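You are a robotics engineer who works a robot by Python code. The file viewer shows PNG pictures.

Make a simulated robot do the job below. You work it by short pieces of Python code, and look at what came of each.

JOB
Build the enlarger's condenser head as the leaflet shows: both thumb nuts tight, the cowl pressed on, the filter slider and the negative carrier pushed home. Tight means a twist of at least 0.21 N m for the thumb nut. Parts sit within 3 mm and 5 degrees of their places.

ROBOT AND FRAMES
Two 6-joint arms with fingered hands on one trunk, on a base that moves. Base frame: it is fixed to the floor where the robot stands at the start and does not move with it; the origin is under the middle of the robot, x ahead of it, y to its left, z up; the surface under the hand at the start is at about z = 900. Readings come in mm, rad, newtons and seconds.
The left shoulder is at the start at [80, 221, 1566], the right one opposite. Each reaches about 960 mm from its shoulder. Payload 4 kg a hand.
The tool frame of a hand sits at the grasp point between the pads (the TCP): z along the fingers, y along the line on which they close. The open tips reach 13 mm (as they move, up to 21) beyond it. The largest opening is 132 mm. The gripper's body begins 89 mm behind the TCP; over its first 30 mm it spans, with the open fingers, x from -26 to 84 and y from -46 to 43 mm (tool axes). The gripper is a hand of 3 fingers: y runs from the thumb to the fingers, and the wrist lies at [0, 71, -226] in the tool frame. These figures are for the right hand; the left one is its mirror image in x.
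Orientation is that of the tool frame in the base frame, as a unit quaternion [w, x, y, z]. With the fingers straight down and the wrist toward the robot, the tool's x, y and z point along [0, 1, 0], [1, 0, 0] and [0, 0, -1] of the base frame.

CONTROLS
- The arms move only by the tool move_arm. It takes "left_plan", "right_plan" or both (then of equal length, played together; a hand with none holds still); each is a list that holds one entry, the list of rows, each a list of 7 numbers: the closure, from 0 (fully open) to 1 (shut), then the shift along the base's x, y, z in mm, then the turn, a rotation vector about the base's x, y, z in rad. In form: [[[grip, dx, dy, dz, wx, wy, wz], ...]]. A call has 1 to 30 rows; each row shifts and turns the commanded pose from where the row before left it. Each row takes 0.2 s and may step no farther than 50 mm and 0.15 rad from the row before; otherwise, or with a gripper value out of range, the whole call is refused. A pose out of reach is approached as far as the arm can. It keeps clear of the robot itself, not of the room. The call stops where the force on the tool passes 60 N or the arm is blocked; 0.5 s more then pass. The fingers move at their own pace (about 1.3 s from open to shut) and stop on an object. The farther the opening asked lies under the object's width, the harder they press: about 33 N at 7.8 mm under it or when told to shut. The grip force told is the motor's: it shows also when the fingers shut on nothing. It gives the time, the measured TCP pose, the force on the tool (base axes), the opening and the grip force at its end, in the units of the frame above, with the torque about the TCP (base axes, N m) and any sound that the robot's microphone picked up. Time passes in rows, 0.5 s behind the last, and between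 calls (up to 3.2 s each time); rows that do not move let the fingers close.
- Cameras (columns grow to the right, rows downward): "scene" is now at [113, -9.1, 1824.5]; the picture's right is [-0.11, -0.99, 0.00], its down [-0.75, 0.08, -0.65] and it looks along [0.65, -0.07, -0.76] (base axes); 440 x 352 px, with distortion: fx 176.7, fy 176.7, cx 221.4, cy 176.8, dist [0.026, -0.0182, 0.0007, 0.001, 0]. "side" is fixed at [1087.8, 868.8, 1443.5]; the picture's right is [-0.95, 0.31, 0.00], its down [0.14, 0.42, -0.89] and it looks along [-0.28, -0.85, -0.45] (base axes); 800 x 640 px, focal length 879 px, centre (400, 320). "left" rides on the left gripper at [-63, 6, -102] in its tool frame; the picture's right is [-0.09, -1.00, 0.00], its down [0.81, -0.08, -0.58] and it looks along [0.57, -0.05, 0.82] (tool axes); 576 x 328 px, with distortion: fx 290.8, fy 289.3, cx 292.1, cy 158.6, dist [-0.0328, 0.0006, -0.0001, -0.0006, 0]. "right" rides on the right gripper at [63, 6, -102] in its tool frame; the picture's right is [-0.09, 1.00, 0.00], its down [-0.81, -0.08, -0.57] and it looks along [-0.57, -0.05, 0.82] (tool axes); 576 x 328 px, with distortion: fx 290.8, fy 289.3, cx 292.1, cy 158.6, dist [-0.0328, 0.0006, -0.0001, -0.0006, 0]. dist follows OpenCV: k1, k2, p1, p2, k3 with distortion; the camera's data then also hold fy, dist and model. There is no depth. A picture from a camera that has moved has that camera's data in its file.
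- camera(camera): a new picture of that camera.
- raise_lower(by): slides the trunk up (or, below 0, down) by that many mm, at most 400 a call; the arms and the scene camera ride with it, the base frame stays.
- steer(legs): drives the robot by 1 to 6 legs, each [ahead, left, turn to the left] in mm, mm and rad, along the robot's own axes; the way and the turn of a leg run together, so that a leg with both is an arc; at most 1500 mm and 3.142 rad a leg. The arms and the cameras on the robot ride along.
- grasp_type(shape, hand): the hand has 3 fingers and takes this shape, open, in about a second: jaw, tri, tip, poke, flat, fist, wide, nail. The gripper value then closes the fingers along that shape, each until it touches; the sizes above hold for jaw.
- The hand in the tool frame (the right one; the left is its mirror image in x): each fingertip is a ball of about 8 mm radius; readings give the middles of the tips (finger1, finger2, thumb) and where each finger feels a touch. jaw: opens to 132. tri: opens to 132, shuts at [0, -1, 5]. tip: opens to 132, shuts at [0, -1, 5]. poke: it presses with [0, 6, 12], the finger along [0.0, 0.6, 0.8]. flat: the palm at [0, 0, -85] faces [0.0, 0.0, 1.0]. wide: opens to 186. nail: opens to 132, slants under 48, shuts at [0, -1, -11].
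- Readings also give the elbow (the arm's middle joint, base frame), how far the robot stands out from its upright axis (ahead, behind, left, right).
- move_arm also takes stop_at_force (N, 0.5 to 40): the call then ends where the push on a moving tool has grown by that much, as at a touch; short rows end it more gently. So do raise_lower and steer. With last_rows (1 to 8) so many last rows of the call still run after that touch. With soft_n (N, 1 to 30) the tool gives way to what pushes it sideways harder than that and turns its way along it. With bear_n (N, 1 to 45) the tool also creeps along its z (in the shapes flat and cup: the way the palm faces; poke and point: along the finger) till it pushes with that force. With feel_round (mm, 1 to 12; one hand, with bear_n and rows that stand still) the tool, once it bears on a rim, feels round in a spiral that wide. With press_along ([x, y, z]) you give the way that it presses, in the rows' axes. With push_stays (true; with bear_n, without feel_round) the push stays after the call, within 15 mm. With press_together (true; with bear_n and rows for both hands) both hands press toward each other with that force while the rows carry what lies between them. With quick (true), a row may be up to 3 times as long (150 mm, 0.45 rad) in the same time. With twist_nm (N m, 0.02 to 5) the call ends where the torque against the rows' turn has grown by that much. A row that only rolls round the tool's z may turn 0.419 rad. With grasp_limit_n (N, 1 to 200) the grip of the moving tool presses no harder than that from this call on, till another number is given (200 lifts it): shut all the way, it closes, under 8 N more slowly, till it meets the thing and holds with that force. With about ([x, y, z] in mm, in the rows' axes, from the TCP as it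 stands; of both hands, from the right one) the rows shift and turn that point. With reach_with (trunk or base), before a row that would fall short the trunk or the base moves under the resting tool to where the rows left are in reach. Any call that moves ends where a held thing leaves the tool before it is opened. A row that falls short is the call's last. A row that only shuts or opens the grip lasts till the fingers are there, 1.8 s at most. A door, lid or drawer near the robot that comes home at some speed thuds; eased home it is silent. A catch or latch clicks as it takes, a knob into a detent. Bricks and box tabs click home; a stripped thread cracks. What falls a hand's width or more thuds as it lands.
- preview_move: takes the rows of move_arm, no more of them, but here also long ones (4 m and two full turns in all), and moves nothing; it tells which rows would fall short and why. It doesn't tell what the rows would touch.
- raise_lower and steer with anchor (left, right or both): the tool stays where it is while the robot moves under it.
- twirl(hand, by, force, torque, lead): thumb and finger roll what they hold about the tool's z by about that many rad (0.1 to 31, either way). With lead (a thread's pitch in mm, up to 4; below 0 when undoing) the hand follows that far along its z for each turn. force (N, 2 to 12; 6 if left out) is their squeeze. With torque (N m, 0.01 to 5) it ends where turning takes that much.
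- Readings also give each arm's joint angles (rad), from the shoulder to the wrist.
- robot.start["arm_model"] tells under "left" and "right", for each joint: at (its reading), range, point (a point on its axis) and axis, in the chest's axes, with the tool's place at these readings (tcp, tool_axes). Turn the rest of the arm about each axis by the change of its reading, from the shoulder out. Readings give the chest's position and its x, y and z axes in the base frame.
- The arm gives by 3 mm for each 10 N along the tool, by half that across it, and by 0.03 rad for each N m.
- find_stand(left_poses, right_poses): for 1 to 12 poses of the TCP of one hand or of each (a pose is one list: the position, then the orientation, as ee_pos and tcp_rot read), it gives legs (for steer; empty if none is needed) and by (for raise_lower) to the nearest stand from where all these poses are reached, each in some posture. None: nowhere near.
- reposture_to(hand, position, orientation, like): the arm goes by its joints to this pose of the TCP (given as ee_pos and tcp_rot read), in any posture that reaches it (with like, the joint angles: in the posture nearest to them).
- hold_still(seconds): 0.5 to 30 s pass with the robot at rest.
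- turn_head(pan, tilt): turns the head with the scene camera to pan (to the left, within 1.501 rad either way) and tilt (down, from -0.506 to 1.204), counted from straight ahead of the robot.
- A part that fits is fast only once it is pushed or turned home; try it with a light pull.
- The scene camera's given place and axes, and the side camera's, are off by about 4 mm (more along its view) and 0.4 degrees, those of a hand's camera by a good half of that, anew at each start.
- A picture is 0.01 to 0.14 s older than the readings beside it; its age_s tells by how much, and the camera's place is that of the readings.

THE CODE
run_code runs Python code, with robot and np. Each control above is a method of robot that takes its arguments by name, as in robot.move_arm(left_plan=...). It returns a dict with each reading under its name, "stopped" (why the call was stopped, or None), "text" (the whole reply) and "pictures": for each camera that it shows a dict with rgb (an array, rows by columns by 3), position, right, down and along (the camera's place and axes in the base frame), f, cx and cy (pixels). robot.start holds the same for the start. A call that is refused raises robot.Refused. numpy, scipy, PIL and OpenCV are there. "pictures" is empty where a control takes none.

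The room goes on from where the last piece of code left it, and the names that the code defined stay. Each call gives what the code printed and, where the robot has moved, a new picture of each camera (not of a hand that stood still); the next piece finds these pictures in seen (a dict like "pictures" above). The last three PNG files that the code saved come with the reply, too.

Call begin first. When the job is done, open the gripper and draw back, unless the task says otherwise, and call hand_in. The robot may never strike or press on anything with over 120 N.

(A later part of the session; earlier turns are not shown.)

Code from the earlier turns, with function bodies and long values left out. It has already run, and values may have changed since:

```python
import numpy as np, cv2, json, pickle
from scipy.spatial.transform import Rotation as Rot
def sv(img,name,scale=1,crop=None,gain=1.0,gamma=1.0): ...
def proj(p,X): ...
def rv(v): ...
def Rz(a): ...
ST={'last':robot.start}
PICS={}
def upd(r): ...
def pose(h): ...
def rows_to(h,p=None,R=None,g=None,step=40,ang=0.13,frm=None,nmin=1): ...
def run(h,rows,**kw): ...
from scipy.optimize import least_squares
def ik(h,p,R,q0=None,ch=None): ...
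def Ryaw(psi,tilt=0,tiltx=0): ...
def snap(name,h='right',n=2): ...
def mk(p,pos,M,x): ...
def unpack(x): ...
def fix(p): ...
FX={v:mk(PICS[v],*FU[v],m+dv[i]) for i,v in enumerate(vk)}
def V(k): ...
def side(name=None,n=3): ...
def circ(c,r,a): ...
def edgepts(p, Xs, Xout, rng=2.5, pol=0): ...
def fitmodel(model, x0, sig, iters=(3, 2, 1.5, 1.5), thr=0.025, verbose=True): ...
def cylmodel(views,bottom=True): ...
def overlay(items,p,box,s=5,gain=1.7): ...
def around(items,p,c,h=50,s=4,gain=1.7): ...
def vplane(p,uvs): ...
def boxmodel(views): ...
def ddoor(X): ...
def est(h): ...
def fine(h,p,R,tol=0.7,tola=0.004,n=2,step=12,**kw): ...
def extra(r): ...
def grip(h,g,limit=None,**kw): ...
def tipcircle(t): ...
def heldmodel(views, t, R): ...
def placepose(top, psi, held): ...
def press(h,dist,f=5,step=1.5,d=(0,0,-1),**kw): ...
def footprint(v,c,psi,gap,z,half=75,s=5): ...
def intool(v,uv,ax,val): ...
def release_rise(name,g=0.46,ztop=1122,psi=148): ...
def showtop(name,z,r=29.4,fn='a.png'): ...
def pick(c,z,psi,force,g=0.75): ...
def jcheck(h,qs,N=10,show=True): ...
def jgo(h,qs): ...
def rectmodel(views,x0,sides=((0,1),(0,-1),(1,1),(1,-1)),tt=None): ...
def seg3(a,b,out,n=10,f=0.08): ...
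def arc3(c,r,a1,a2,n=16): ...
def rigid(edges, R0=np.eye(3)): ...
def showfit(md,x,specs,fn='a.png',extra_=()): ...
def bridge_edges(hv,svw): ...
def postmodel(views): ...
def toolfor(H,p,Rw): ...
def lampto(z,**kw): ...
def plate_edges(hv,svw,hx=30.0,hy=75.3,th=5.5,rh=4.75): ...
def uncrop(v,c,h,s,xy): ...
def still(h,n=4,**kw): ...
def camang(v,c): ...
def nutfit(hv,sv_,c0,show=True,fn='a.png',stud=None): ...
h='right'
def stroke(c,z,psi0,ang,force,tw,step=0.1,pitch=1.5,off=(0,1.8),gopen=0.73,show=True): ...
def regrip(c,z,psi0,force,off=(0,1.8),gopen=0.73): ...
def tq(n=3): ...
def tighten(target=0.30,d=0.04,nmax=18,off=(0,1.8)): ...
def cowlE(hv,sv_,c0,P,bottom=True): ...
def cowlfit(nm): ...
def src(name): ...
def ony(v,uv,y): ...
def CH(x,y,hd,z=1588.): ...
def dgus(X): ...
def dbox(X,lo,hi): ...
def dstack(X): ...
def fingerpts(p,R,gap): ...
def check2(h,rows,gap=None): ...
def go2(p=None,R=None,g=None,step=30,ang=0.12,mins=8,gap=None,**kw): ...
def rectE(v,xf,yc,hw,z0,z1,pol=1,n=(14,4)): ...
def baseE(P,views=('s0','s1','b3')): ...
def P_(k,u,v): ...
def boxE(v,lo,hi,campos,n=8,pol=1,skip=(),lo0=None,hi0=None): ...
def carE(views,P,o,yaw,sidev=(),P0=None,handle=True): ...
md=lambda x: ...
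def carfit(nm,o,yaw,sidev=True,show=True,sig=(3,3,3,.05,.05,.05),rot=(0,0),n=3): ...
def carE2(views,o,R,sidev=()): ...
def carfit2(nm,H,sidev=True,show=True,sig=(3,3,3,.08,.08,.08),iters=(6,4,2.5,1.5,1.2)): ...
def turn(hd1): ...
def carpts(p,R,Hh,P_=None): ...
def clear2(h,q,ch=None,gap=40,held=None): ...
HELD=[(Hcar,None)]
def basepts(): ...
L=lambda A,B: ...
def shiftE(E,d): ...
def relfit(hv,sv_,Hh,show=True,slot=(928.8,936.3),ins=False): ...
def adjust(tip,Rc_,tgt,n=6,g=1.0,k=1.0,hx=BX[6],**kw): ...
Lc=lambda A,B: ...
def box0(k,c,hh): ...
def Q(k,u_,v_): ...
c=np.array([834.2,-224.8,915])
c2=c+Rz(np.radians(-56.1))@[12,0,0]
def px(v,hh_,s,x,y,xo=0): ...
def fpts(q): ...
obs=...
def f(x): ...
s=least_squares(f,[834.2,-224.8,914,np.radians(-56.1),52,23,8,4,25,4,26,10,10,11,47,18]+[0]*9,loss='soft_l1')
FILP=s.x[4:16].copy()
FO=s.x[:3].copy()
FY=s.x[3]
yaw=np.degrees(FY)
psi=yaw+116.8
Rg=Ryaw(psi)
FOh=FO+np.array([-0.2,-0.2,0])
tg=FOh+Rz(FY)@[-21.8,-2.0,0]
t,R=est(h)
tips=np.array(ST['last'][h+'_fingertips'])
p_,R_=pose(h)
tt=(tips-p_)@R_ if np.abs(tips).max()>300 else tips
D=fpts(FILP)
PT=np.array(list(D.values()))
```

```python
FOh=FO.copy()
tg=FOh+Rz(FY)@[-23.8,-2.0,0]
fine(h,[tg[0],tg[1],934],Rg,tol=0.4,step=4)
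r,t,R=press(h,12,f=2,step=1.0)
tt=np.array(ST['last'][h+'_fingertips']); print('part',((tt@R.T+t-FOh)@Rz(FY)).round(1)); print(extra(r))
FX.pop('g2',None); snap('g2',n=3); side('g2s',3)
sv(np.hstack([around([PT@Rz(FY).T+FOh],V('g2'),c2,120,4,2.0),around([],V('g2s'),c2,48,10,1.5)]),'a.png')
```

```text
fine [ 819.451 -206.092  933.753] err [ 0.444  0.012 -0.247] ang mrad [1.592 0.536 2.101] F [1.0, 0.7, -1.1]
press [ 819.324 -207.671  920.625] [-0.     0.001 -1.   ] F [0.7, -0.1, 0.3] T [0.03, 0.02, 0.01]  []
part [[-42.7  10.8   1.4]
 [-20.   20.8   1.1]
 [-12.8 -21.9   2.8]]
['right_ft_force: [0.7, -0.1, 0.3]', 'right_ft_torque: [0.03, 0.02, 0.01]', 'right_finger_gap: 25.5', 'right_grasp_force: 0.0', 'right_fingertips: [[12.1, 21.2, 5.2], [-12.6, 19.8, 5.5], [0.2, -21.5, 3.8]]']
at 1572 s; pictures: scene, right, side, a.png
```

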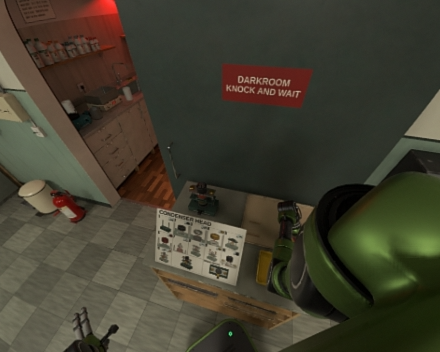

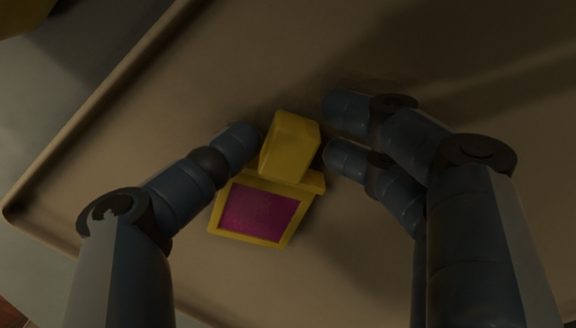

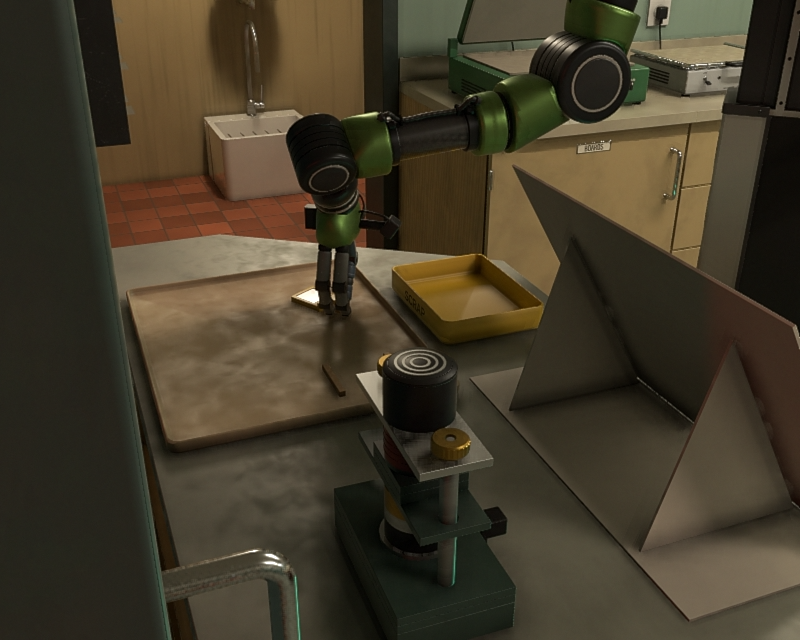

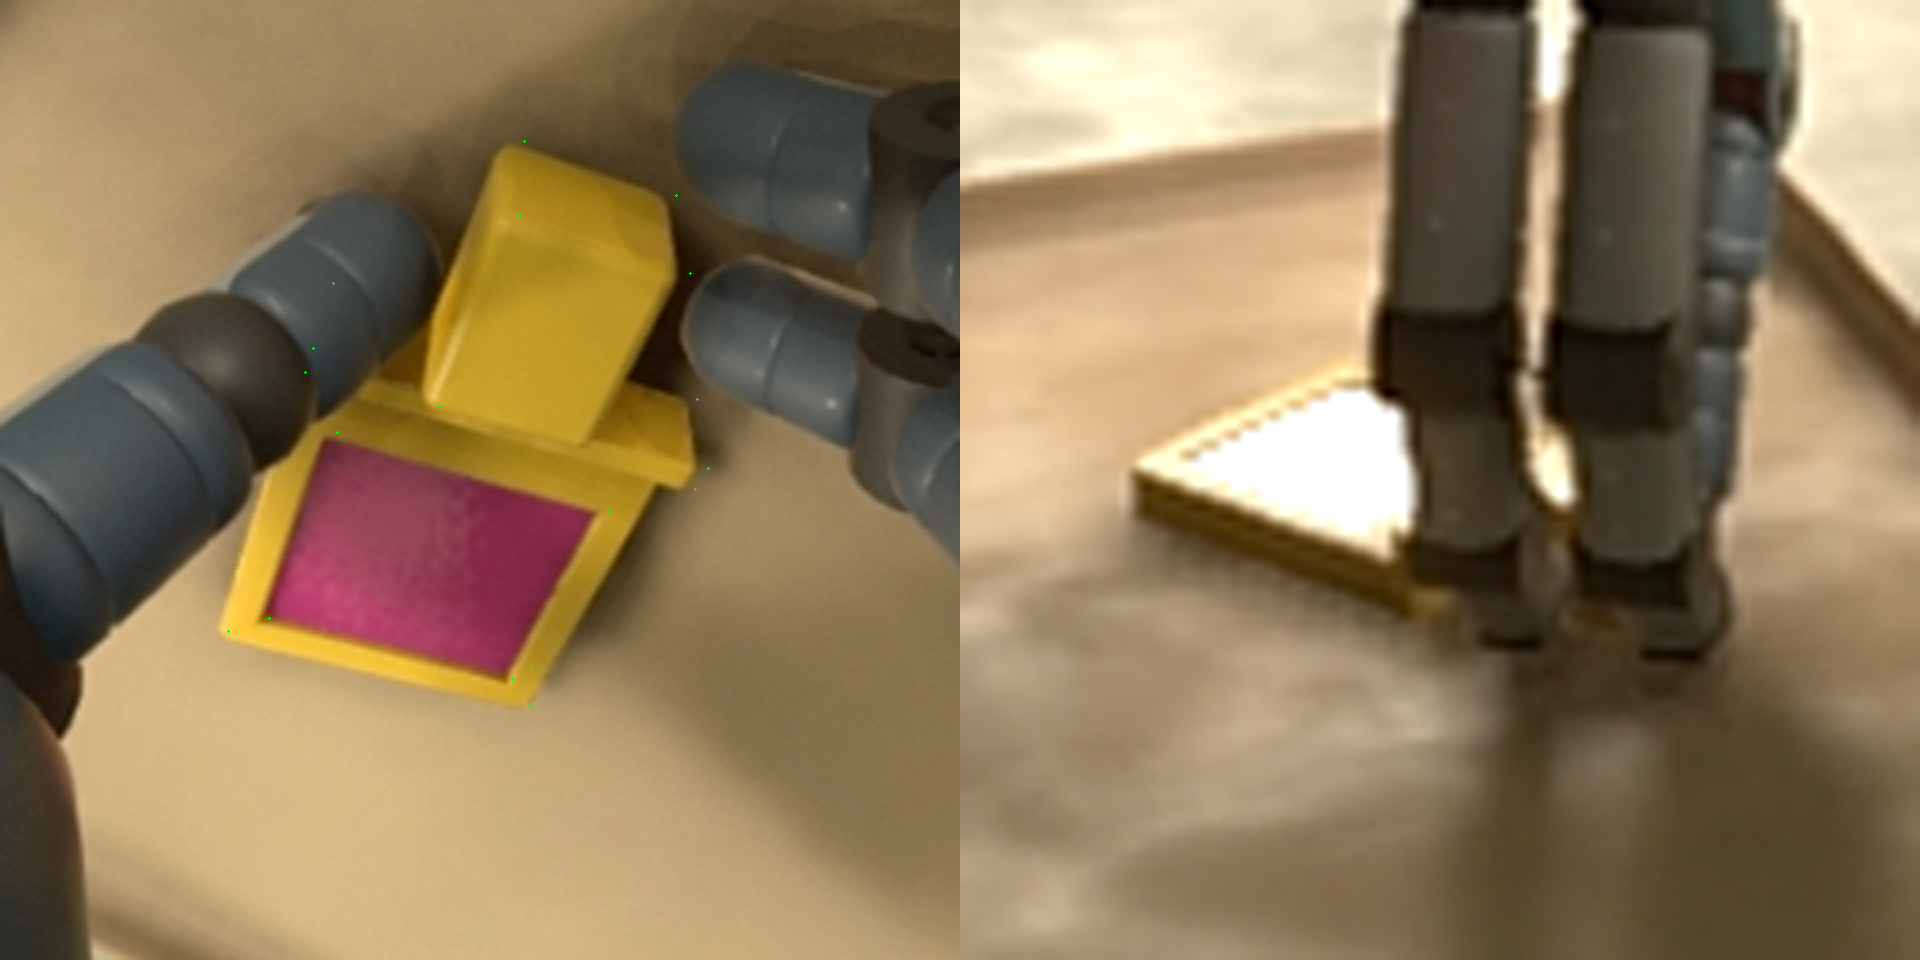

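```python
dv=Rz(FY)@[0.75,-0.1,0.2]
rows=[[g_,float(dv[0]),float(dv[1]),float(dv[2]),0,0,0] for g_ in (0.835,0.85,0.865,0.88)]+[[0.88,0,0,0,0,0,0]]*2
r=run(h,rows,grasp_limit_n=12); print(extra(r))
r=grip(h,1.0,12)
def filE(views,sidev=()):
    L,w,th,ft,fw,fh,hl,hw,hh,w0,w1,ww=FILP; E=[]
    for v in views:
        E+=[(v,seg3([L,-w,0],[L,w,0],[1,0,0],12),0),(v,seg3([w0,-ww+3,0],[w0,ww,0],[-1,0,0],10),0),(v,seg3([w1,-ww,0],[w1,ww,0],[1,0,0],10),0),
            (v,seg3([w0,ww,0],[w1,ww,0],[0,1,0],10),0),(v,seg3([w0+8,-ww,0],[w1,-ww,0],[0,-1,0],8),0),(v,seg3([5,w,0],[L,w,0],[0,1,0],12),0),(v,seg3([30,-w,0],[L,-w,0],[0,-1,0],6),0),
            (v,seg3([-ft-hl,-hw,-th],[-ft-hl,0,-th],[-1,0,0],4),0)]
    for v in sidev:
        E+=[(v,seg3([8,w,0],[L,w,0],[0,0,1],12),1),(v,seg3([8,w,-th],[L,w,-th],[0,0,-1],12),1),(v,seg3([L,-5,0],[L,w,0],[1,0,0],8),-1),(v,seg3([L,w,-1],[L,w,-th+1],[1,0,0],3,.1),1)]
    return E
def filfit(nm,H=None,o=None,Rw=None,sidev=True,sig=(3,3,3,.08,.08,.08),iters=(6,4,2.5,1.5,1.2),gs=1.3,gh=2.4):
    FX.pop(nm,None); snap(nm,n=3); side(nm+'s',3)
    t,R=est(h)
    if H is not None: o=t+R@H[0]; Rw=R@H[1]
    md=rigid(filE([nm],[nm+'s'] if sidev else []),Rw)
    x=fitmodel(md,list(o)+[0,0,0],np.array(sig),iters=iters,thr=0.008,verbose=False)
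    Rw=rv(x[3:6])@Rw; c=x[:3]+Rw@[14,0,0]; Q=PT@Rw.T+x[:3]
    showfit(md,x,[(nm,c,120,4,gh),(nm+'s',c,60,8,gs)],'a.png',extra_=[Q])
    H=(R.T@(x[:3]-t),R.T@Rw); print(nm,'origin',x[:3].round(1),'yaw/pitch/roll',Rot.from_matrix(Rw).as_euler('ZYX',degrees=True).round(1),'tip',(x[:3]+Rw@[FILP[0],0,0]).round(1),'H',H[0].round(1),'rel',Rot.from_matrix(Ryaw(116.8)@H[1]).as_euler('ZYX',degrees=True).round(1)); return (x[:3],Rw),H
W_,HF=filfit('g3',o=FO,Rw=Rz(FY))
```

```text
['right_ft_force: [0.3, 0.2, -0.3]', 'right_mean force: [-0.38, -0.08, 0.4]', 'right_ft_torque: [-0.01, -0.03, 0.02]', 'right_finger_gap: 16.4', 'right_grasp_force: 4.7', 'right_fingertips: [[11.6, 10.8, 3.1], [-11.7, 16.9, 4.5], [-0.4, -13.6, 2.6]]', 'right_touch: [-, [-7.9, 12.6, 5.3], [-3.0, -7.7, 3.5]]']
['right_ft_force: [1.0, -0.3, 0.0]', 'right_mean force: [0.01, -0.12, 0.14]', 'right_ft_torque: [0.0, 0.01, 0.01]', 'right_finger_gap: 14.6', 'right_grasp_force: 12.6', 'right_fingertips: [[11.8, 9.7, 3.1], [-10.9, 16.9, 5.6], [-0.1, -13.1, 3.7]]', 'right_touch: [[4.9, 6.6, 3.9], [-9.3, 12.0, 5.3], [-2.9, -7.3, 3.3]]']
g3 origin [ 834.4 -226.1  918.4] yaw/pitch/roll [-54.9   5.5  -0.4] tip [ 864.4 -268.7  913.4] H [-20.4  -6.4   3.4] rel [ 1.7  5.4 -0.4]
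at 1575 s; pictures: scene, right, side, a.png
```

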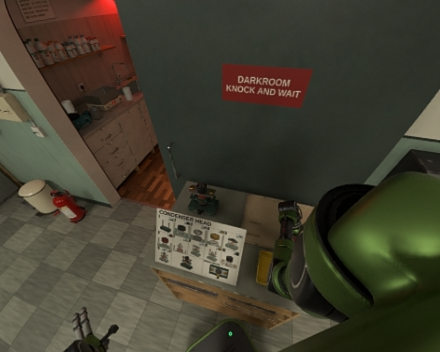

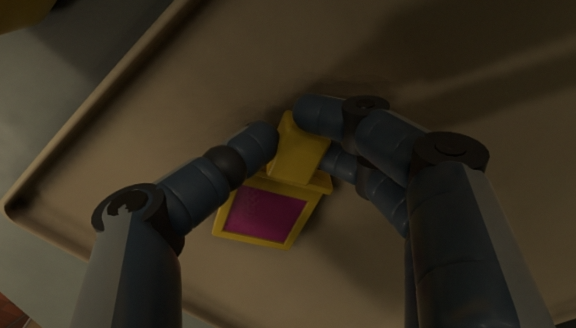

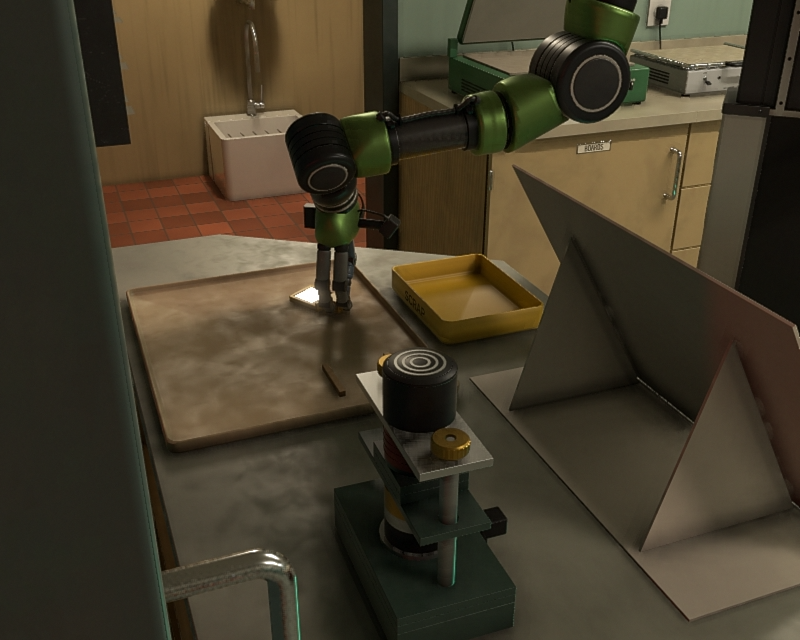

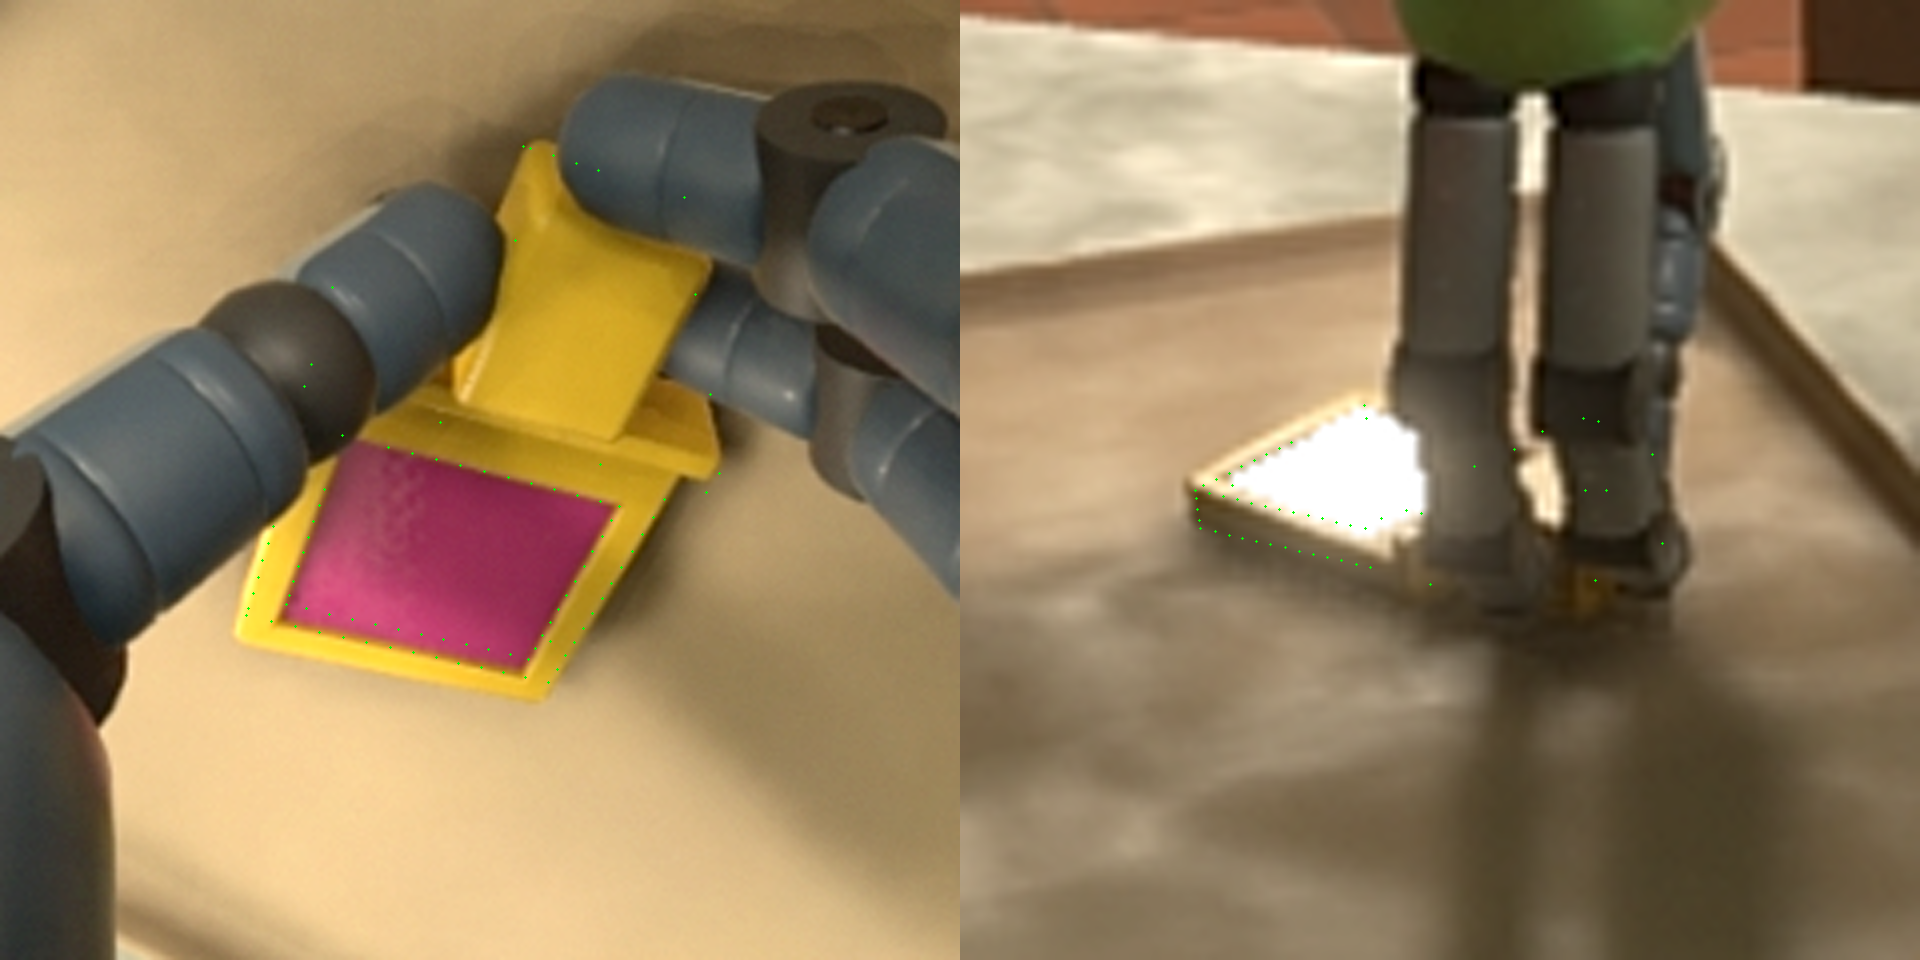

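```python
def colviews(nm):
    p=V(nm); I=cv2.GaussianBlur(p['rgb'].astype(np.float32),(0,0),0.5); R_,G_,B_=I[...,0],I[...,1],I[...,2]
    for suf,val in (('_m',(R_-G_)/(R_+G_+8)*330),('_y',(G_-B_)/(G_+B_+8)*200+60)):
        q={k:v for k,v in p.items() if k!='_f'}; q['rgb']=np.repeat(np.clip(val,0,255)[...,None],3,2).astype(np.uint8); FX[nm+suf]=q
def filE(views,sidev=()):
    L,w,th,ft,fw,fh,hl,hw,hh,w0,w1,ww=FILP; E=[]
    for v in views:
        m,y=v+'_m',v+'_y'
        E+=[(y,seg3([L,-w,0],[L,w,0],[1,0,0],12),-1),(m,seg3([w0,-ww+4,0],[w0,ww,0],[-1,0,0],10),-1),(m,seg3([w1,-ww,-.7],[w1,ww,-.7],[1,0,0],10),-1),
            (m,seg3([w0,ww,-.3],[w1,ww,-.3],[0,1,0],10),-1),(m,seg3([w0+8,-ww,-.3],[w1,-ww,-.3],[0,-1,0],8),-1),(y,seg3([5,w,0],[L,w,0],[0,1,0],12),-1),(y,seg3([30,-w,0],[L,-w,0],[0,-1,0],6),-1),
            (y,seg3([-ft-hl,-hw,-th],[-ft-hl,-hw,hh],[0,-1,0],4),-1),(y,seg3([-ft-hl,hw,hh],[-ft-5,hw,hh],[0,1,0],6),-1),(y,seg3([-ft,fw,-th],[-ft,fw,fh],[0,1,0],4),-1)]
    for v in sidev:
        E+=[(v,seg3([8,w,0],[L,w,0],[0,0,1],12),1),(v,seg3([8,w,-th],[L,w,-th],[0,0,-1],12),1),(v,seg3([L,w,-1],[L,w,-th+1],[1,0,0],3,.1),1)]
    return E
def filfit(nm,H=None,o=None,Rw=None,sidev=True,sig=(3,3,3,.08,.08,.08),iters=(8,5,2.5,1.5,1.2),gs=1.3,gh=2.4,new=True):
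    if new: FX.pop(nm,None); snap(nm,n=3); side(nm+'s',3)
    colviews(nm); t,R=est(h)
    if H is not None: o=t+R@H[0]; Rw=R@H[1]
    md=rigid(filE([nm],[]),Rw)
    x=fitmodel(md,list(o)+[0,0,0],np.array(sig),iters=iters,thr=0.008,verbose=False)
    if sidev:
        o=x[:3]; Rw=rv(x[3:6])@Rw; md=rigid(filE([nm],[nm+'s']),Rw); x=fitmodel(md,list(o)+[0,0,0],np.array(sig),iters=(2.5,1.5,1.2),thr=0.008,verbose=False)
    Rw=rv(x[3:6])@Rw; c=x[:3]+Rw@[14,0,0]; Q=PT@Rw.T+x[:3]
    sv(np.hstack([around([A for p,A,B,_ in md(x) if p is not V(nm+'s')]+[Q],V(nm),c,120,4,gh),around([A for p,A,B,_ in md(x) if p is V(nm+'s')]+[Q],V(nm+'s'),c,60,8,gs)]),'a.png')
    H=(R.T@(x[:3]-t),R.T@Rw); print(nm,'origin',x[:3].round(1),'yaw/pitch/roll',Rot.from_matrix(Rw).as_euler('ZYX',degrees=True).round(1),'tip',(x[:3]+Rw@[FILP[0],0,0]).round(1),'H',H[0].round(1),'rel',Rot.from_matrix(Ryaw(116.8)@H[1]).as_euler('ZYX',degrees=True).round(1)); return (x[:3],Rw),H
W_,HF=filfit('g3',o=FO+[0.5,-0.5,0],Rw=Rz(FY+0.03),new=False)
r=run(h,[[1,0,0,3,0,0,0]]*5+[[1,0,0,0,0,0,0]]*2); print(extra(r))
W_,HF=filfit('g4',H=HF)
```

```text
g3 origin [ 836.2 -227.5  914.4] yaw/pitch/roll [-55.9  -1.4  -2.2] tip [ 865.6 -270.9  915.7] H [-22.8  -6.8   7.3] rel [ 0.7 -1.4 -2.2]
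['right_ft_force: [-0.7, 0.9, -0.7]', 'right_mean force: [0.12, -0.05, -0.31]', 'right_ft_torque: [-0.01, -0.01, 0.02]', 'right_finger_gap: 14.7', 'right_grasp_force: 12.4', 'right_fingertips: [[11.8, 9.7, 3.1], [-12.3, 17.2, 5.6], [-0.1, -13.1, 3.7]]', 'right_touch: [[5.5, 6.4, 3.3], [-9.1, 12.2, 5.3], [-3.0, -7.3, 3.2]]']
g4 origin [ 838.3 -227.1  928.9] yaw/pitch/roll [-56.4   0.5  -2.5] tip [ 867.4 -270.7  928.5] H [-23.2  -6.9   8.4] rel [ 0.3  0.4 -2.5]
at 1577 s; pictures: scene, right, side, a.png
```

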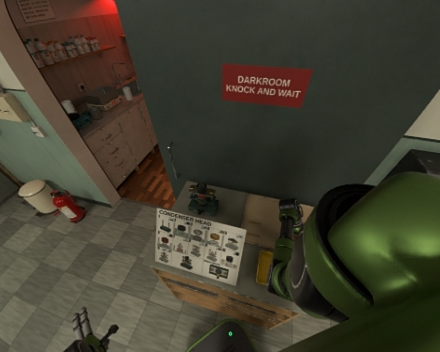

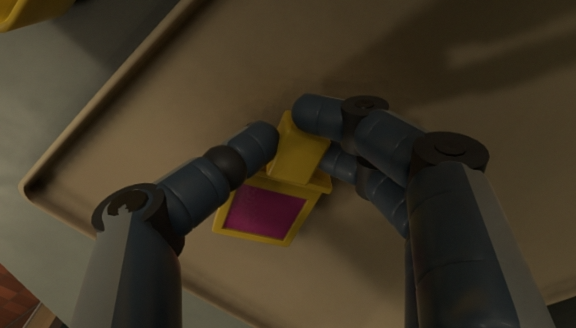

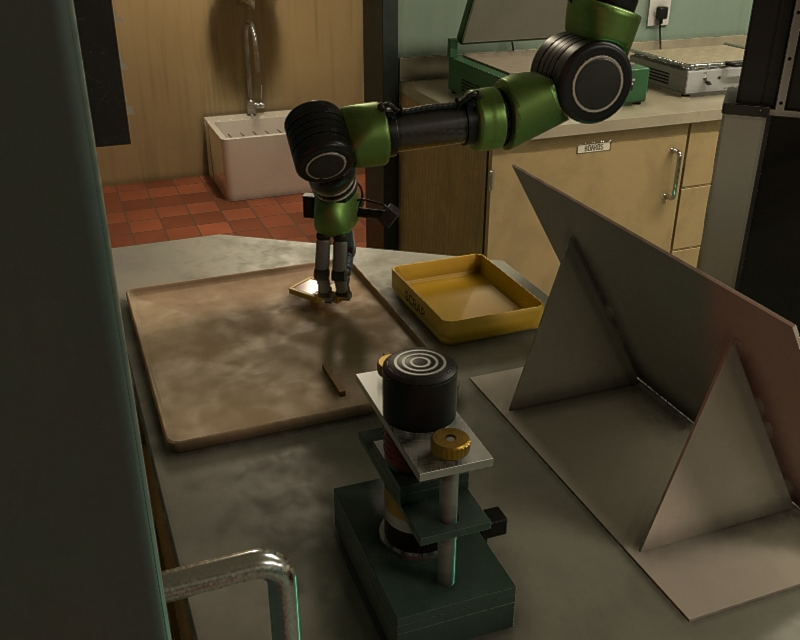

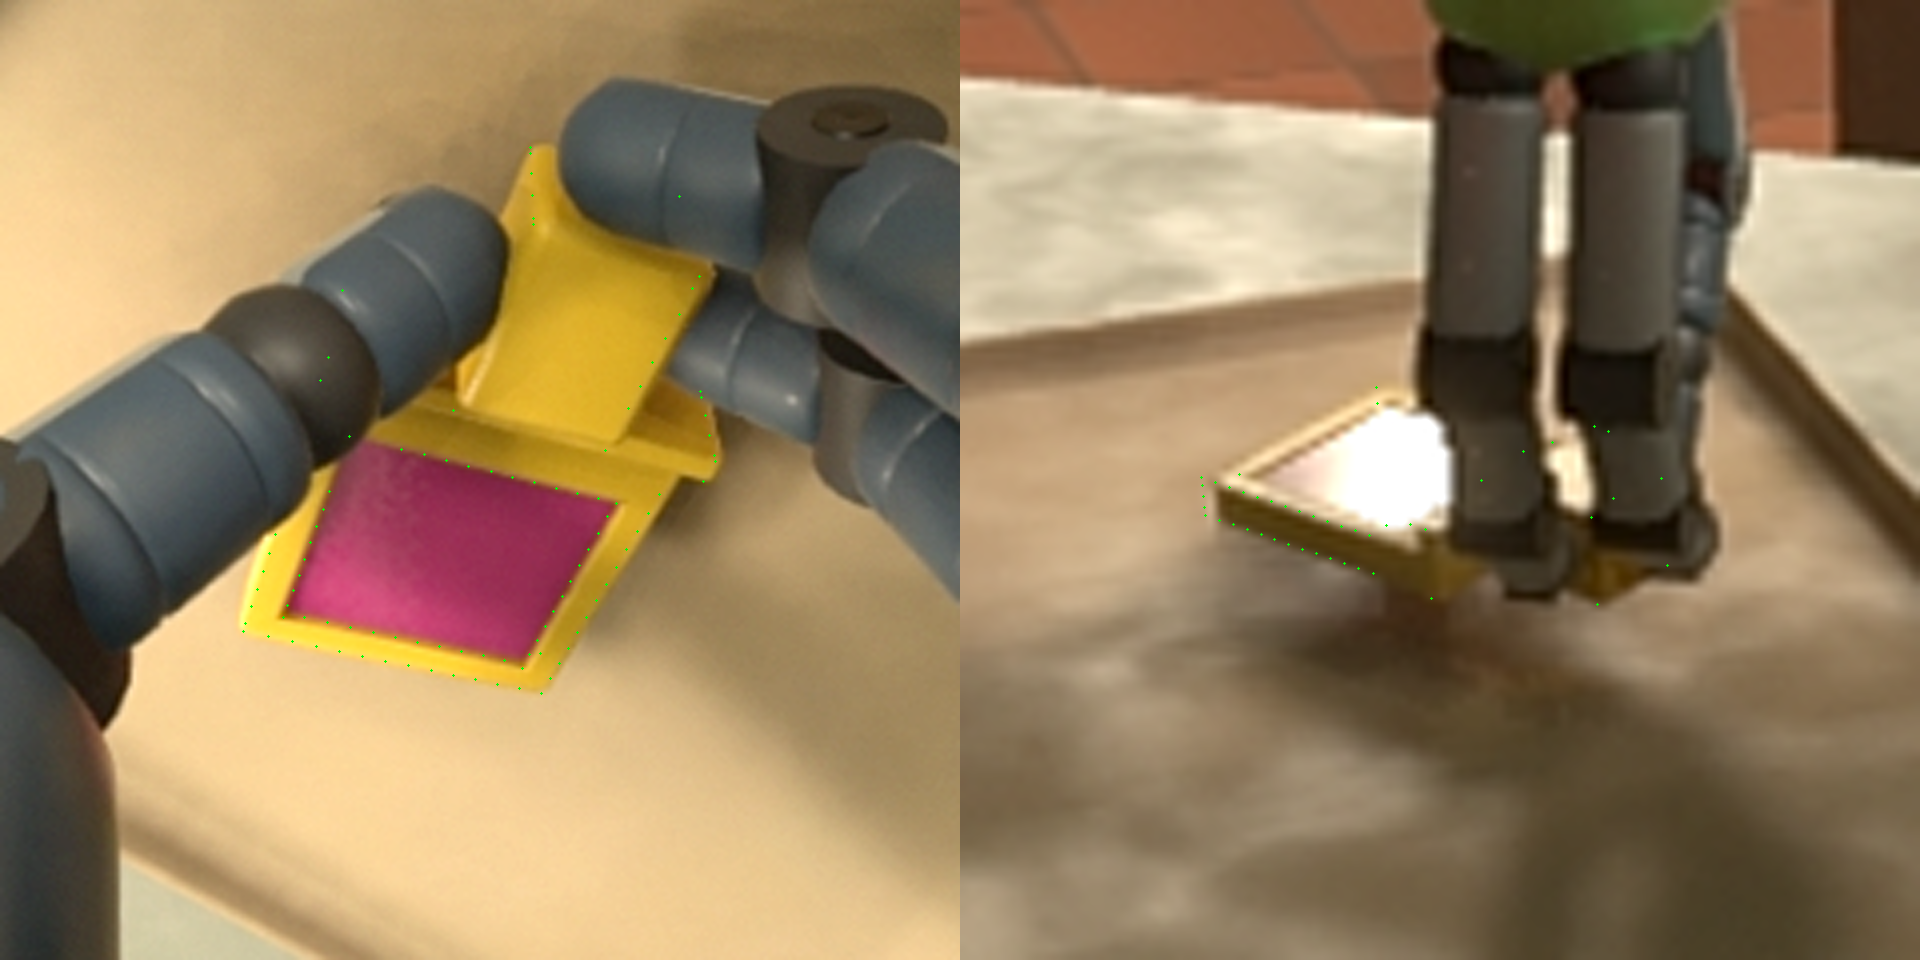

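```python
for k in range(2):
    upd(robot.hold_still(seconds=6)); W_,HF=filfit('g5',H=HF,sidev=False)
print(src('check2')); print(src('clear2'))
sv(np.hstack([around([],V('s0'),[860,314,1012],120,4,3.0),around([],V('s1'),[860,314,1012],120,4,3.0)]),'b.png'); print(V('s0')['position'],V('s1')['position'],PICS['s0']['tcp'],PICS['s1']['tcp'])
```

```text
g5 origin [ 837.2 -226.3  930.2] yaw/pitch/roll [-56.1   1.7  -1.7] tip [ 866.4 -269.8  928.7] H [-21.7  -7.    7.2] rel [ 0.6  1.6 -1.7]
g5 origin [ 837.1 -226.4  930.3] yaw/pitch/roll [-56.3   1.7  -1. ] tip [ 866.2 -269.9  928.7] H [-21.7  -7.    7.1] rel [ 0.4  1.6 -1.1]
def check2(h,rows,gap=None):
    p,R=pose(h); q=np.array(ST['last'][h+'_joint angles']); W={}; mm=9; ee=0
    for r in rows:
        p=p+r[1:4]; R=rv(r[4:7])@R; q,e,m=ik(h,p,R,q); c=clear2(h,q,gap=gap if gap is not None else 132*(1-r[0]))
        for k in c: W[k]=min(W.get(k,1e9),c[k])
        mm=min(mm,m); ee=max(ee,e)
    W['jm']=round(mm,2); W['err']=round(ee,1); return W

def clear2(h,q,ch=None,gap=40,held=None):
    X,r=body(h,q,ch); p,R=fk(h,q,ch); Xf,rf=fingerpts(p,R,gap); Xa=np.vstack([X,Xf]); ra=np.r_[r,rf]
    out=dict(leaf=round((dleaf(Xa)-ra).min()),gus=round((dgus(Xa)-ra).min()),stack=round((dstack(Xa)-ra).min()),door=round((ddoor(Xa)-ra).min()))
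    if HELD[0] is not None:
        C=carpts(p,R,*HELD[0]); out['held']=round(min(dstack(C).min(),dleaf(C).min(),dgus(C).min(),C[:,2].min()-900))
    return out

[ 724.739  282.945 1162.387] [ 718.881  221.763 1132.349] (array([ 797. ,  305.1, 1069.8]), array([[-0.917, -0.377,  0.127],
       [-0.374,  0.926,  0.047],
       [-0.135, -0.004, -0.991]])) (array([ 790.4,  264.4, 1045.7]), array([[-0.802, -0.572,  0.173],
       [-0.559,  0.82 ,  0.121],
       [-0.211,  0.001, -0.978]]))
at 1589 s; pictures: scene, side, a.png, b.png
```

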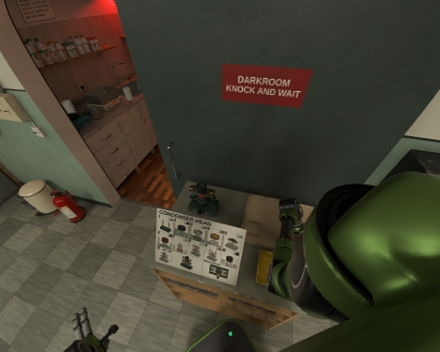

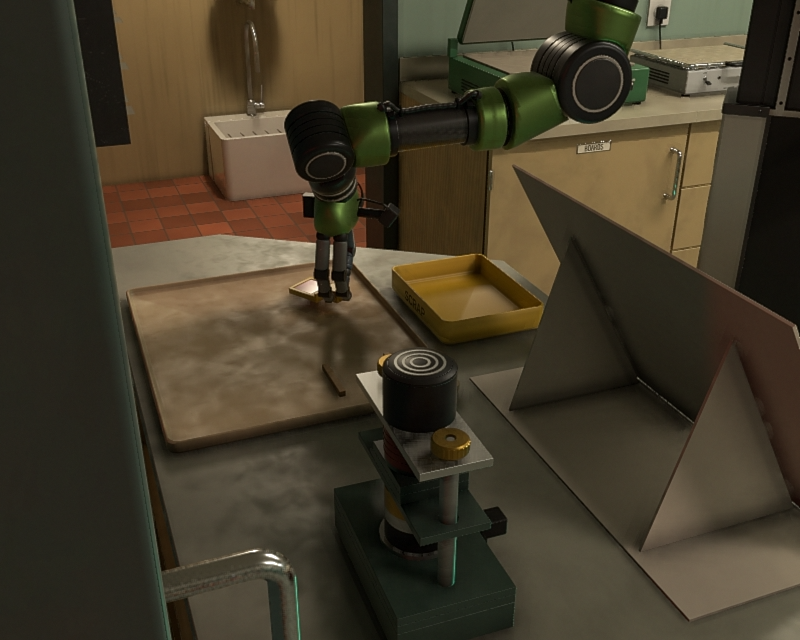

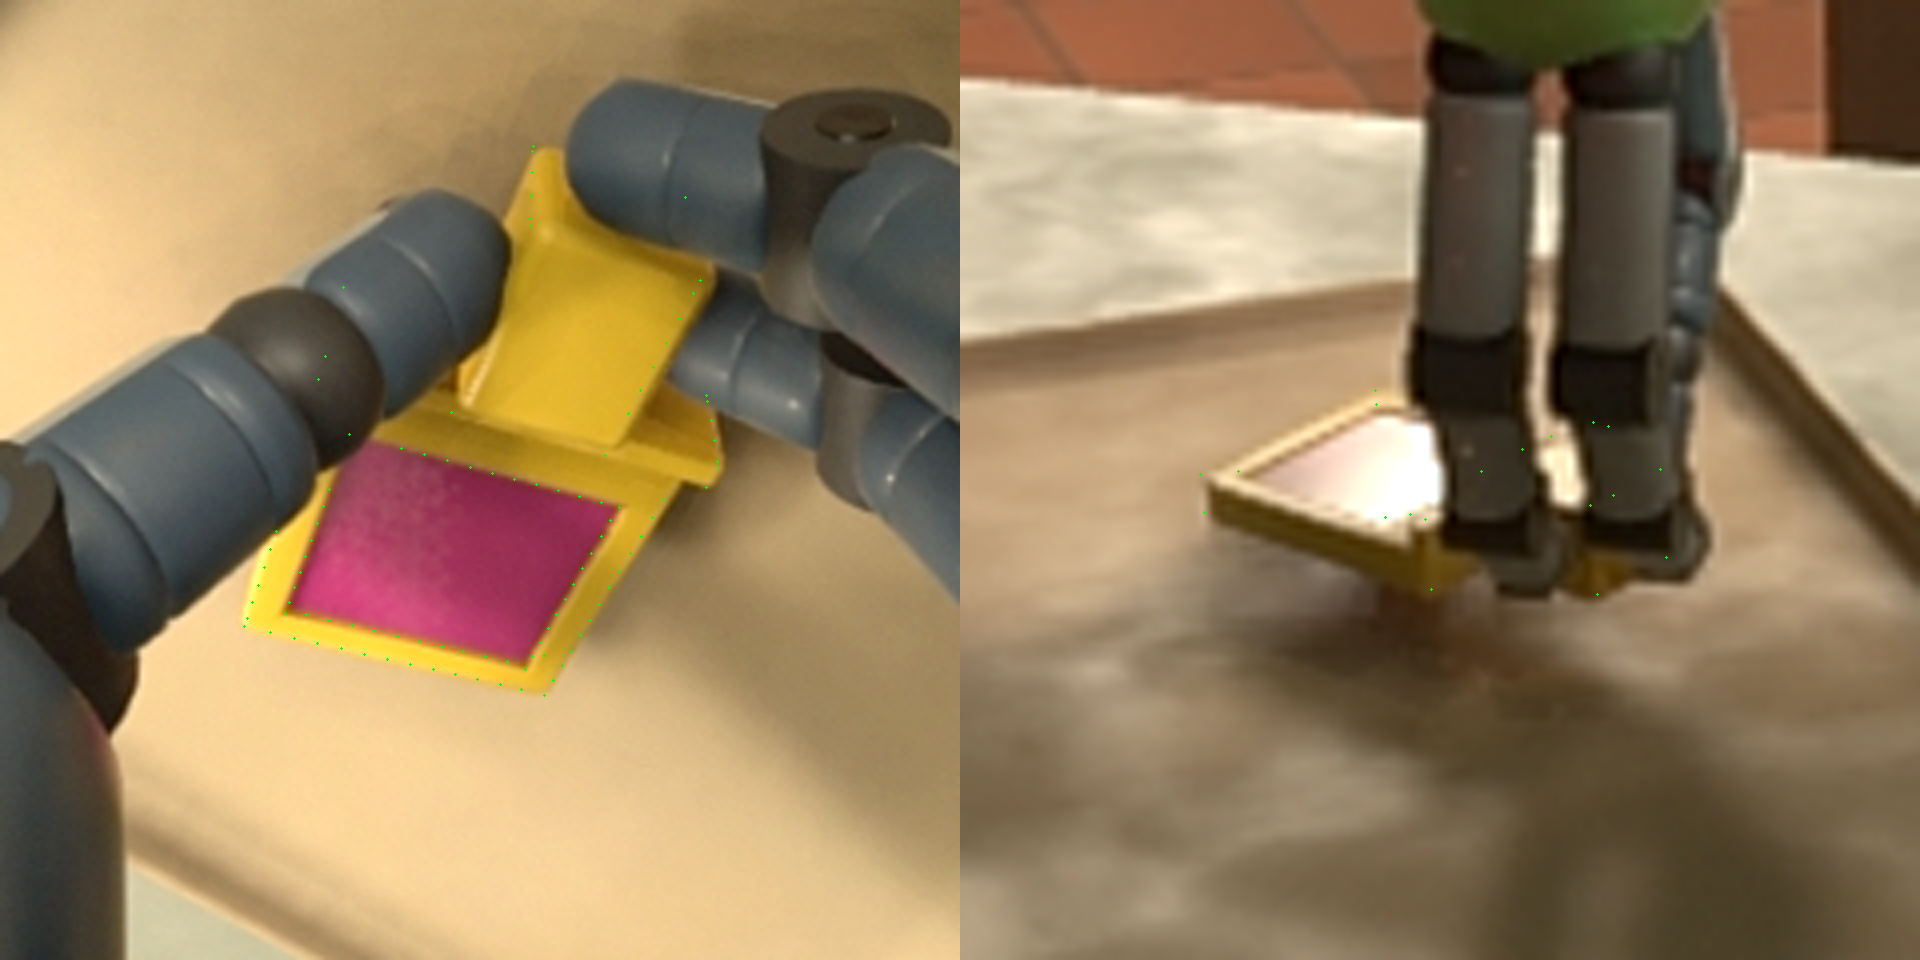

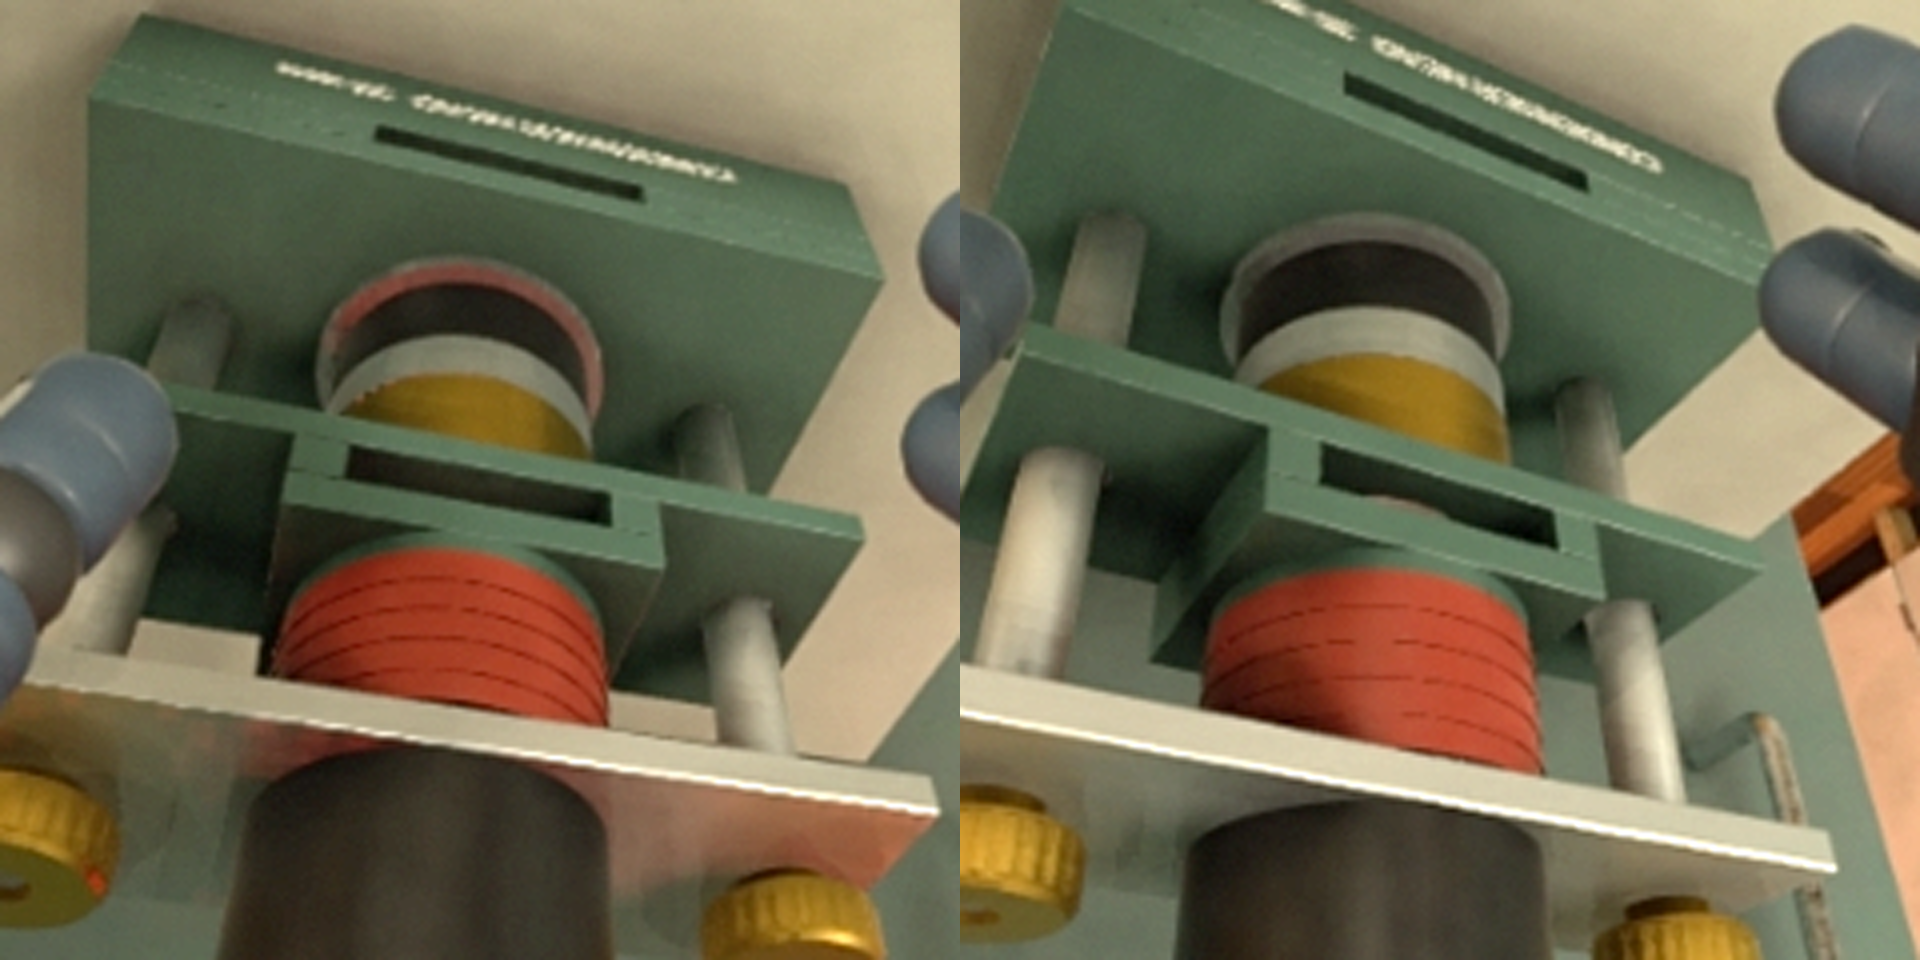

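```python
HELD[0]=(HF,(FILP[0],FILP[1]+1.5))
def simpath(wps):
    p,R=pose(h); q=np.array(ST['last'][h+'_joint angles'])
    for p1,R1 in wps:
        rows=rows_to(h,p1,R1,None,20,0.08,frm=(p,R)); W={}; mm=9; ee=0
        for r in rows:
            p=p+r[1:4]; R=rv(r[4:7])@R; q,e,m=ik(h,p,R,q); c=clear2(h,q,gap=18)
            for k in c: W[k]=min(W.get(k,1e9),c[k])
            mm=min(mm,m); ee=max(ee,e)
        print(np.round(p1),W,round(mm,2),round(ee,1))
WP=[([830,-200,1010],Ryaw(70)),([870,-70,1080],Ryaw(105)),([860,70,1085],Ryaw(125)),([785,190,1065],Ryaw(128)),([772,260,1040],Ryaw(122)),([772,305,1026],Ryaw(118.7)),([783,306,1024],Ryaw(118.7)),([812,307,1024],Ryaw(118.7))]
simpath(WP)
```

```text
[ 830 -200 1010] {'leaf': 100, 'gus': 203, 'stack': 340, 'door': 218, 'held': 41} 0.09 0.0
[ 870  -70 1080] {'leaf': 63, 'gus': 166, 'stack': 260, 'door': 211, 'held': 104} 0.09 0.0
[ 860   70 1085] {'leaf': 48, 'gus': 127, 'stack': 126, 'door': 211, 'held': 134} 0.16 0.0
[ 785  190 1065] {'leaf': 36, 'gus': 98, 'stack': 73, 'door': 222, 'held': 13} 0.12 0.0
[ 772  260 1040] {'leaf': 24, 'gus': 102, 'stack': 54, 'door': 284, 'held': 12} 0.11 0.0
[ 772  305 1026] {'leaf': 26, 'gus': 86, 'stack': 45, 'door': 288, 'held': 14} 0.13 0.0
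[ 783  306 1024] {'leaf': 41, 'gus': 95, 'stack': 34, 'door': 277, 'held': 3} 0.21 0.0
[ 812  307 1024] {'leaf': 54, 'gus': 106, 'stack': 8, 'door': 248, 'held': 0} 0.25 0.0
at 1589 s; pictures: none, as the robot has not moved
```

```python
WP=[([830,-200,1010],Ryaw(70)),([870,-70,1080],Ryaw(105)),([860,60,1085],Ryaw(122)),([790,140,1070],Ryaw(125)),([776,185,1058],Ryaw(124))]
simpath(WP)
for p1,R1 in WP:
    r=go2(p1,R1,g=1.0,step=16,ang=0.07,gap=18)
    if r is None or r['stopped']: print('halt'); break
print(extra(ST['last']))
W_,HF2=filfit('g6',H=HF,sidev=False)
```

```text
[ 830 -200 1010] {'leaf': 100, 'gus': 203, 'stack': 340, 'door': 218, 'held': 41} 0.09 0.0
[ 870  -70 1080] {'leaf': 63, 'gus': 166, 'stack': 260, 'door': 211, 'held': 104} 0.09 0.0
[ 860   60 1085] {'leaf': 48, 'gus': 128, 'stack': 135, 'door': 211, 'held': 147} 0.15 0.0
[ 790  140 1070] {'leaf': 38, 'gus': 90, 'stack': 95, 'door': 225, 'held': 61} 0.1 0.0
[ 776  185 1058] {'leaf': 23, 'gus': 85, 'stack': 84, 'door': 283, 'held': 24} 0.08 0.0
{'leaf': 100, 'gus': 203, 'stack': 340, 'door': 218, 'held': 37, 'jm': np.float64(0.09), 'err': np.float64(0.0)}
right t 1590.5 pos [ 828.1 -199.  1008.7] z [ 0.004 -0.001 -1.   ] y [0.344 0.939 0.001] F [0.0, -0.3, -0.7] T [0.03, 0.03, -0.02] gap 13.7 gf 12.3 stop None {'right_touch': [[4.4, 6.2, 3.8], [-9.5, 11.2, 4.5], [-2.9, -7.5, 3.3]]}
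{'leaf': 63, 'gus': 166, 'stack': 260, 'door': 211, 'held': 101, 'jm': np.float64(0.09), 'err': np.float64(0.0)}
right t 1593.1 pos [ 870.6  -69.7 1081.7] z [ 0.  0. -1.] y [-0.256  0.967  0.   ] F [-1.3, 0.3, -0.4] T [0.02, 0.01, 0.02] gap 13.7 gf 11.8 stop None {'right_touch': [[4.6, 6.0, 4.6], [-8.4, 11.5, 4.5], [-3.0, -7.5, 3.1]]}
{'leaf': 49, 'gus': 128, 'stack': 135, 'door': 211, 'held': 147, 'jm': np.float64(0.15), 'err': np.float64(0.0)}
right t 1595.4 pos [ 860.7   60.4 1082. ] z [ 0.001  0.004 -1.   ] y [-0.532  0.847  0.003] F [0.7, -0.1, 0.5] T [0.0, 0.0, 0.0] gap 13.7 gf 11.8 stop None {'right_touch': [[4.5, 5.8, 4.0], [-8.6, 11.6, 5.1], [-3.1, -8.2, 2.9]]}
{'leaf': 38, 'gus': 90, 'stack': 95, 'door': 223, 'held': 61, 'jm': np.float64(0.1), 'err': np.float64(0.0)}
right t 1598.0 pos [ 788.5  139.4 1072.6] z [-0.001 -0.003 -1.   ] y [-0.571  0.821 -0.001] F [0.4, 0.1, -0.6] T [-0.02, 0.03, 0.01] gap 13.7 gf 12.2 stop None {'right_touch': [[5.1, 6.4, 4.7], [-9.0, 10.6, 4.6], [-3.0, -7.6, 3.4]]}
{'leaf': 23, 'gus': 85, 'stack': 84, 'door': 283, 'held': 24, 'jm': np.float64(0.07), 'err': np.float64(0.0)}
right t 1599.2 pos [ 775.3  186.  1058.6] z [-0.001 -0.004 -1.   ] y [-0.566  0.825 -0.003] F [-0.8, -0.1, -0.2] T [-0.02, 0.02, 0.0] gap 13.7 gf 12.2 stop None {'right_touch': [[4.7, 5.8, 3.7], [-9.1, 10.4, 3.8], [-2.8, -8.1, 3.6]]}
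['right_ft_force: [-0.8, -0.1, -0.2]', 'right_ft_torque: [-0.02, 0.02, 0.0]', 'right_finger_gap: 13.7', 'right_grasp_force: 12.2', 'right_fingertips: [[11.8, 9.7, 3.1], [-12.6, 15.6, 4.5], [-0.1, -13.1, 3.7]]', 'right_touch: [[4.7, 5.8, 3.7], [-9.1, 10.4, 3.8], [-2.8, -8.1, 3.6]]']
g6 origin [ 797.5  192.6 1050.4] yaw/pitch/roll [ 7.6  3.1 -2. ] tip [ 849.3  199.5 1047.6] H [-22.6  -6.5   8. ] rel [ 0.   3.  -1.8]
at 1599 s; pictures: scene, right, side, a.png
```

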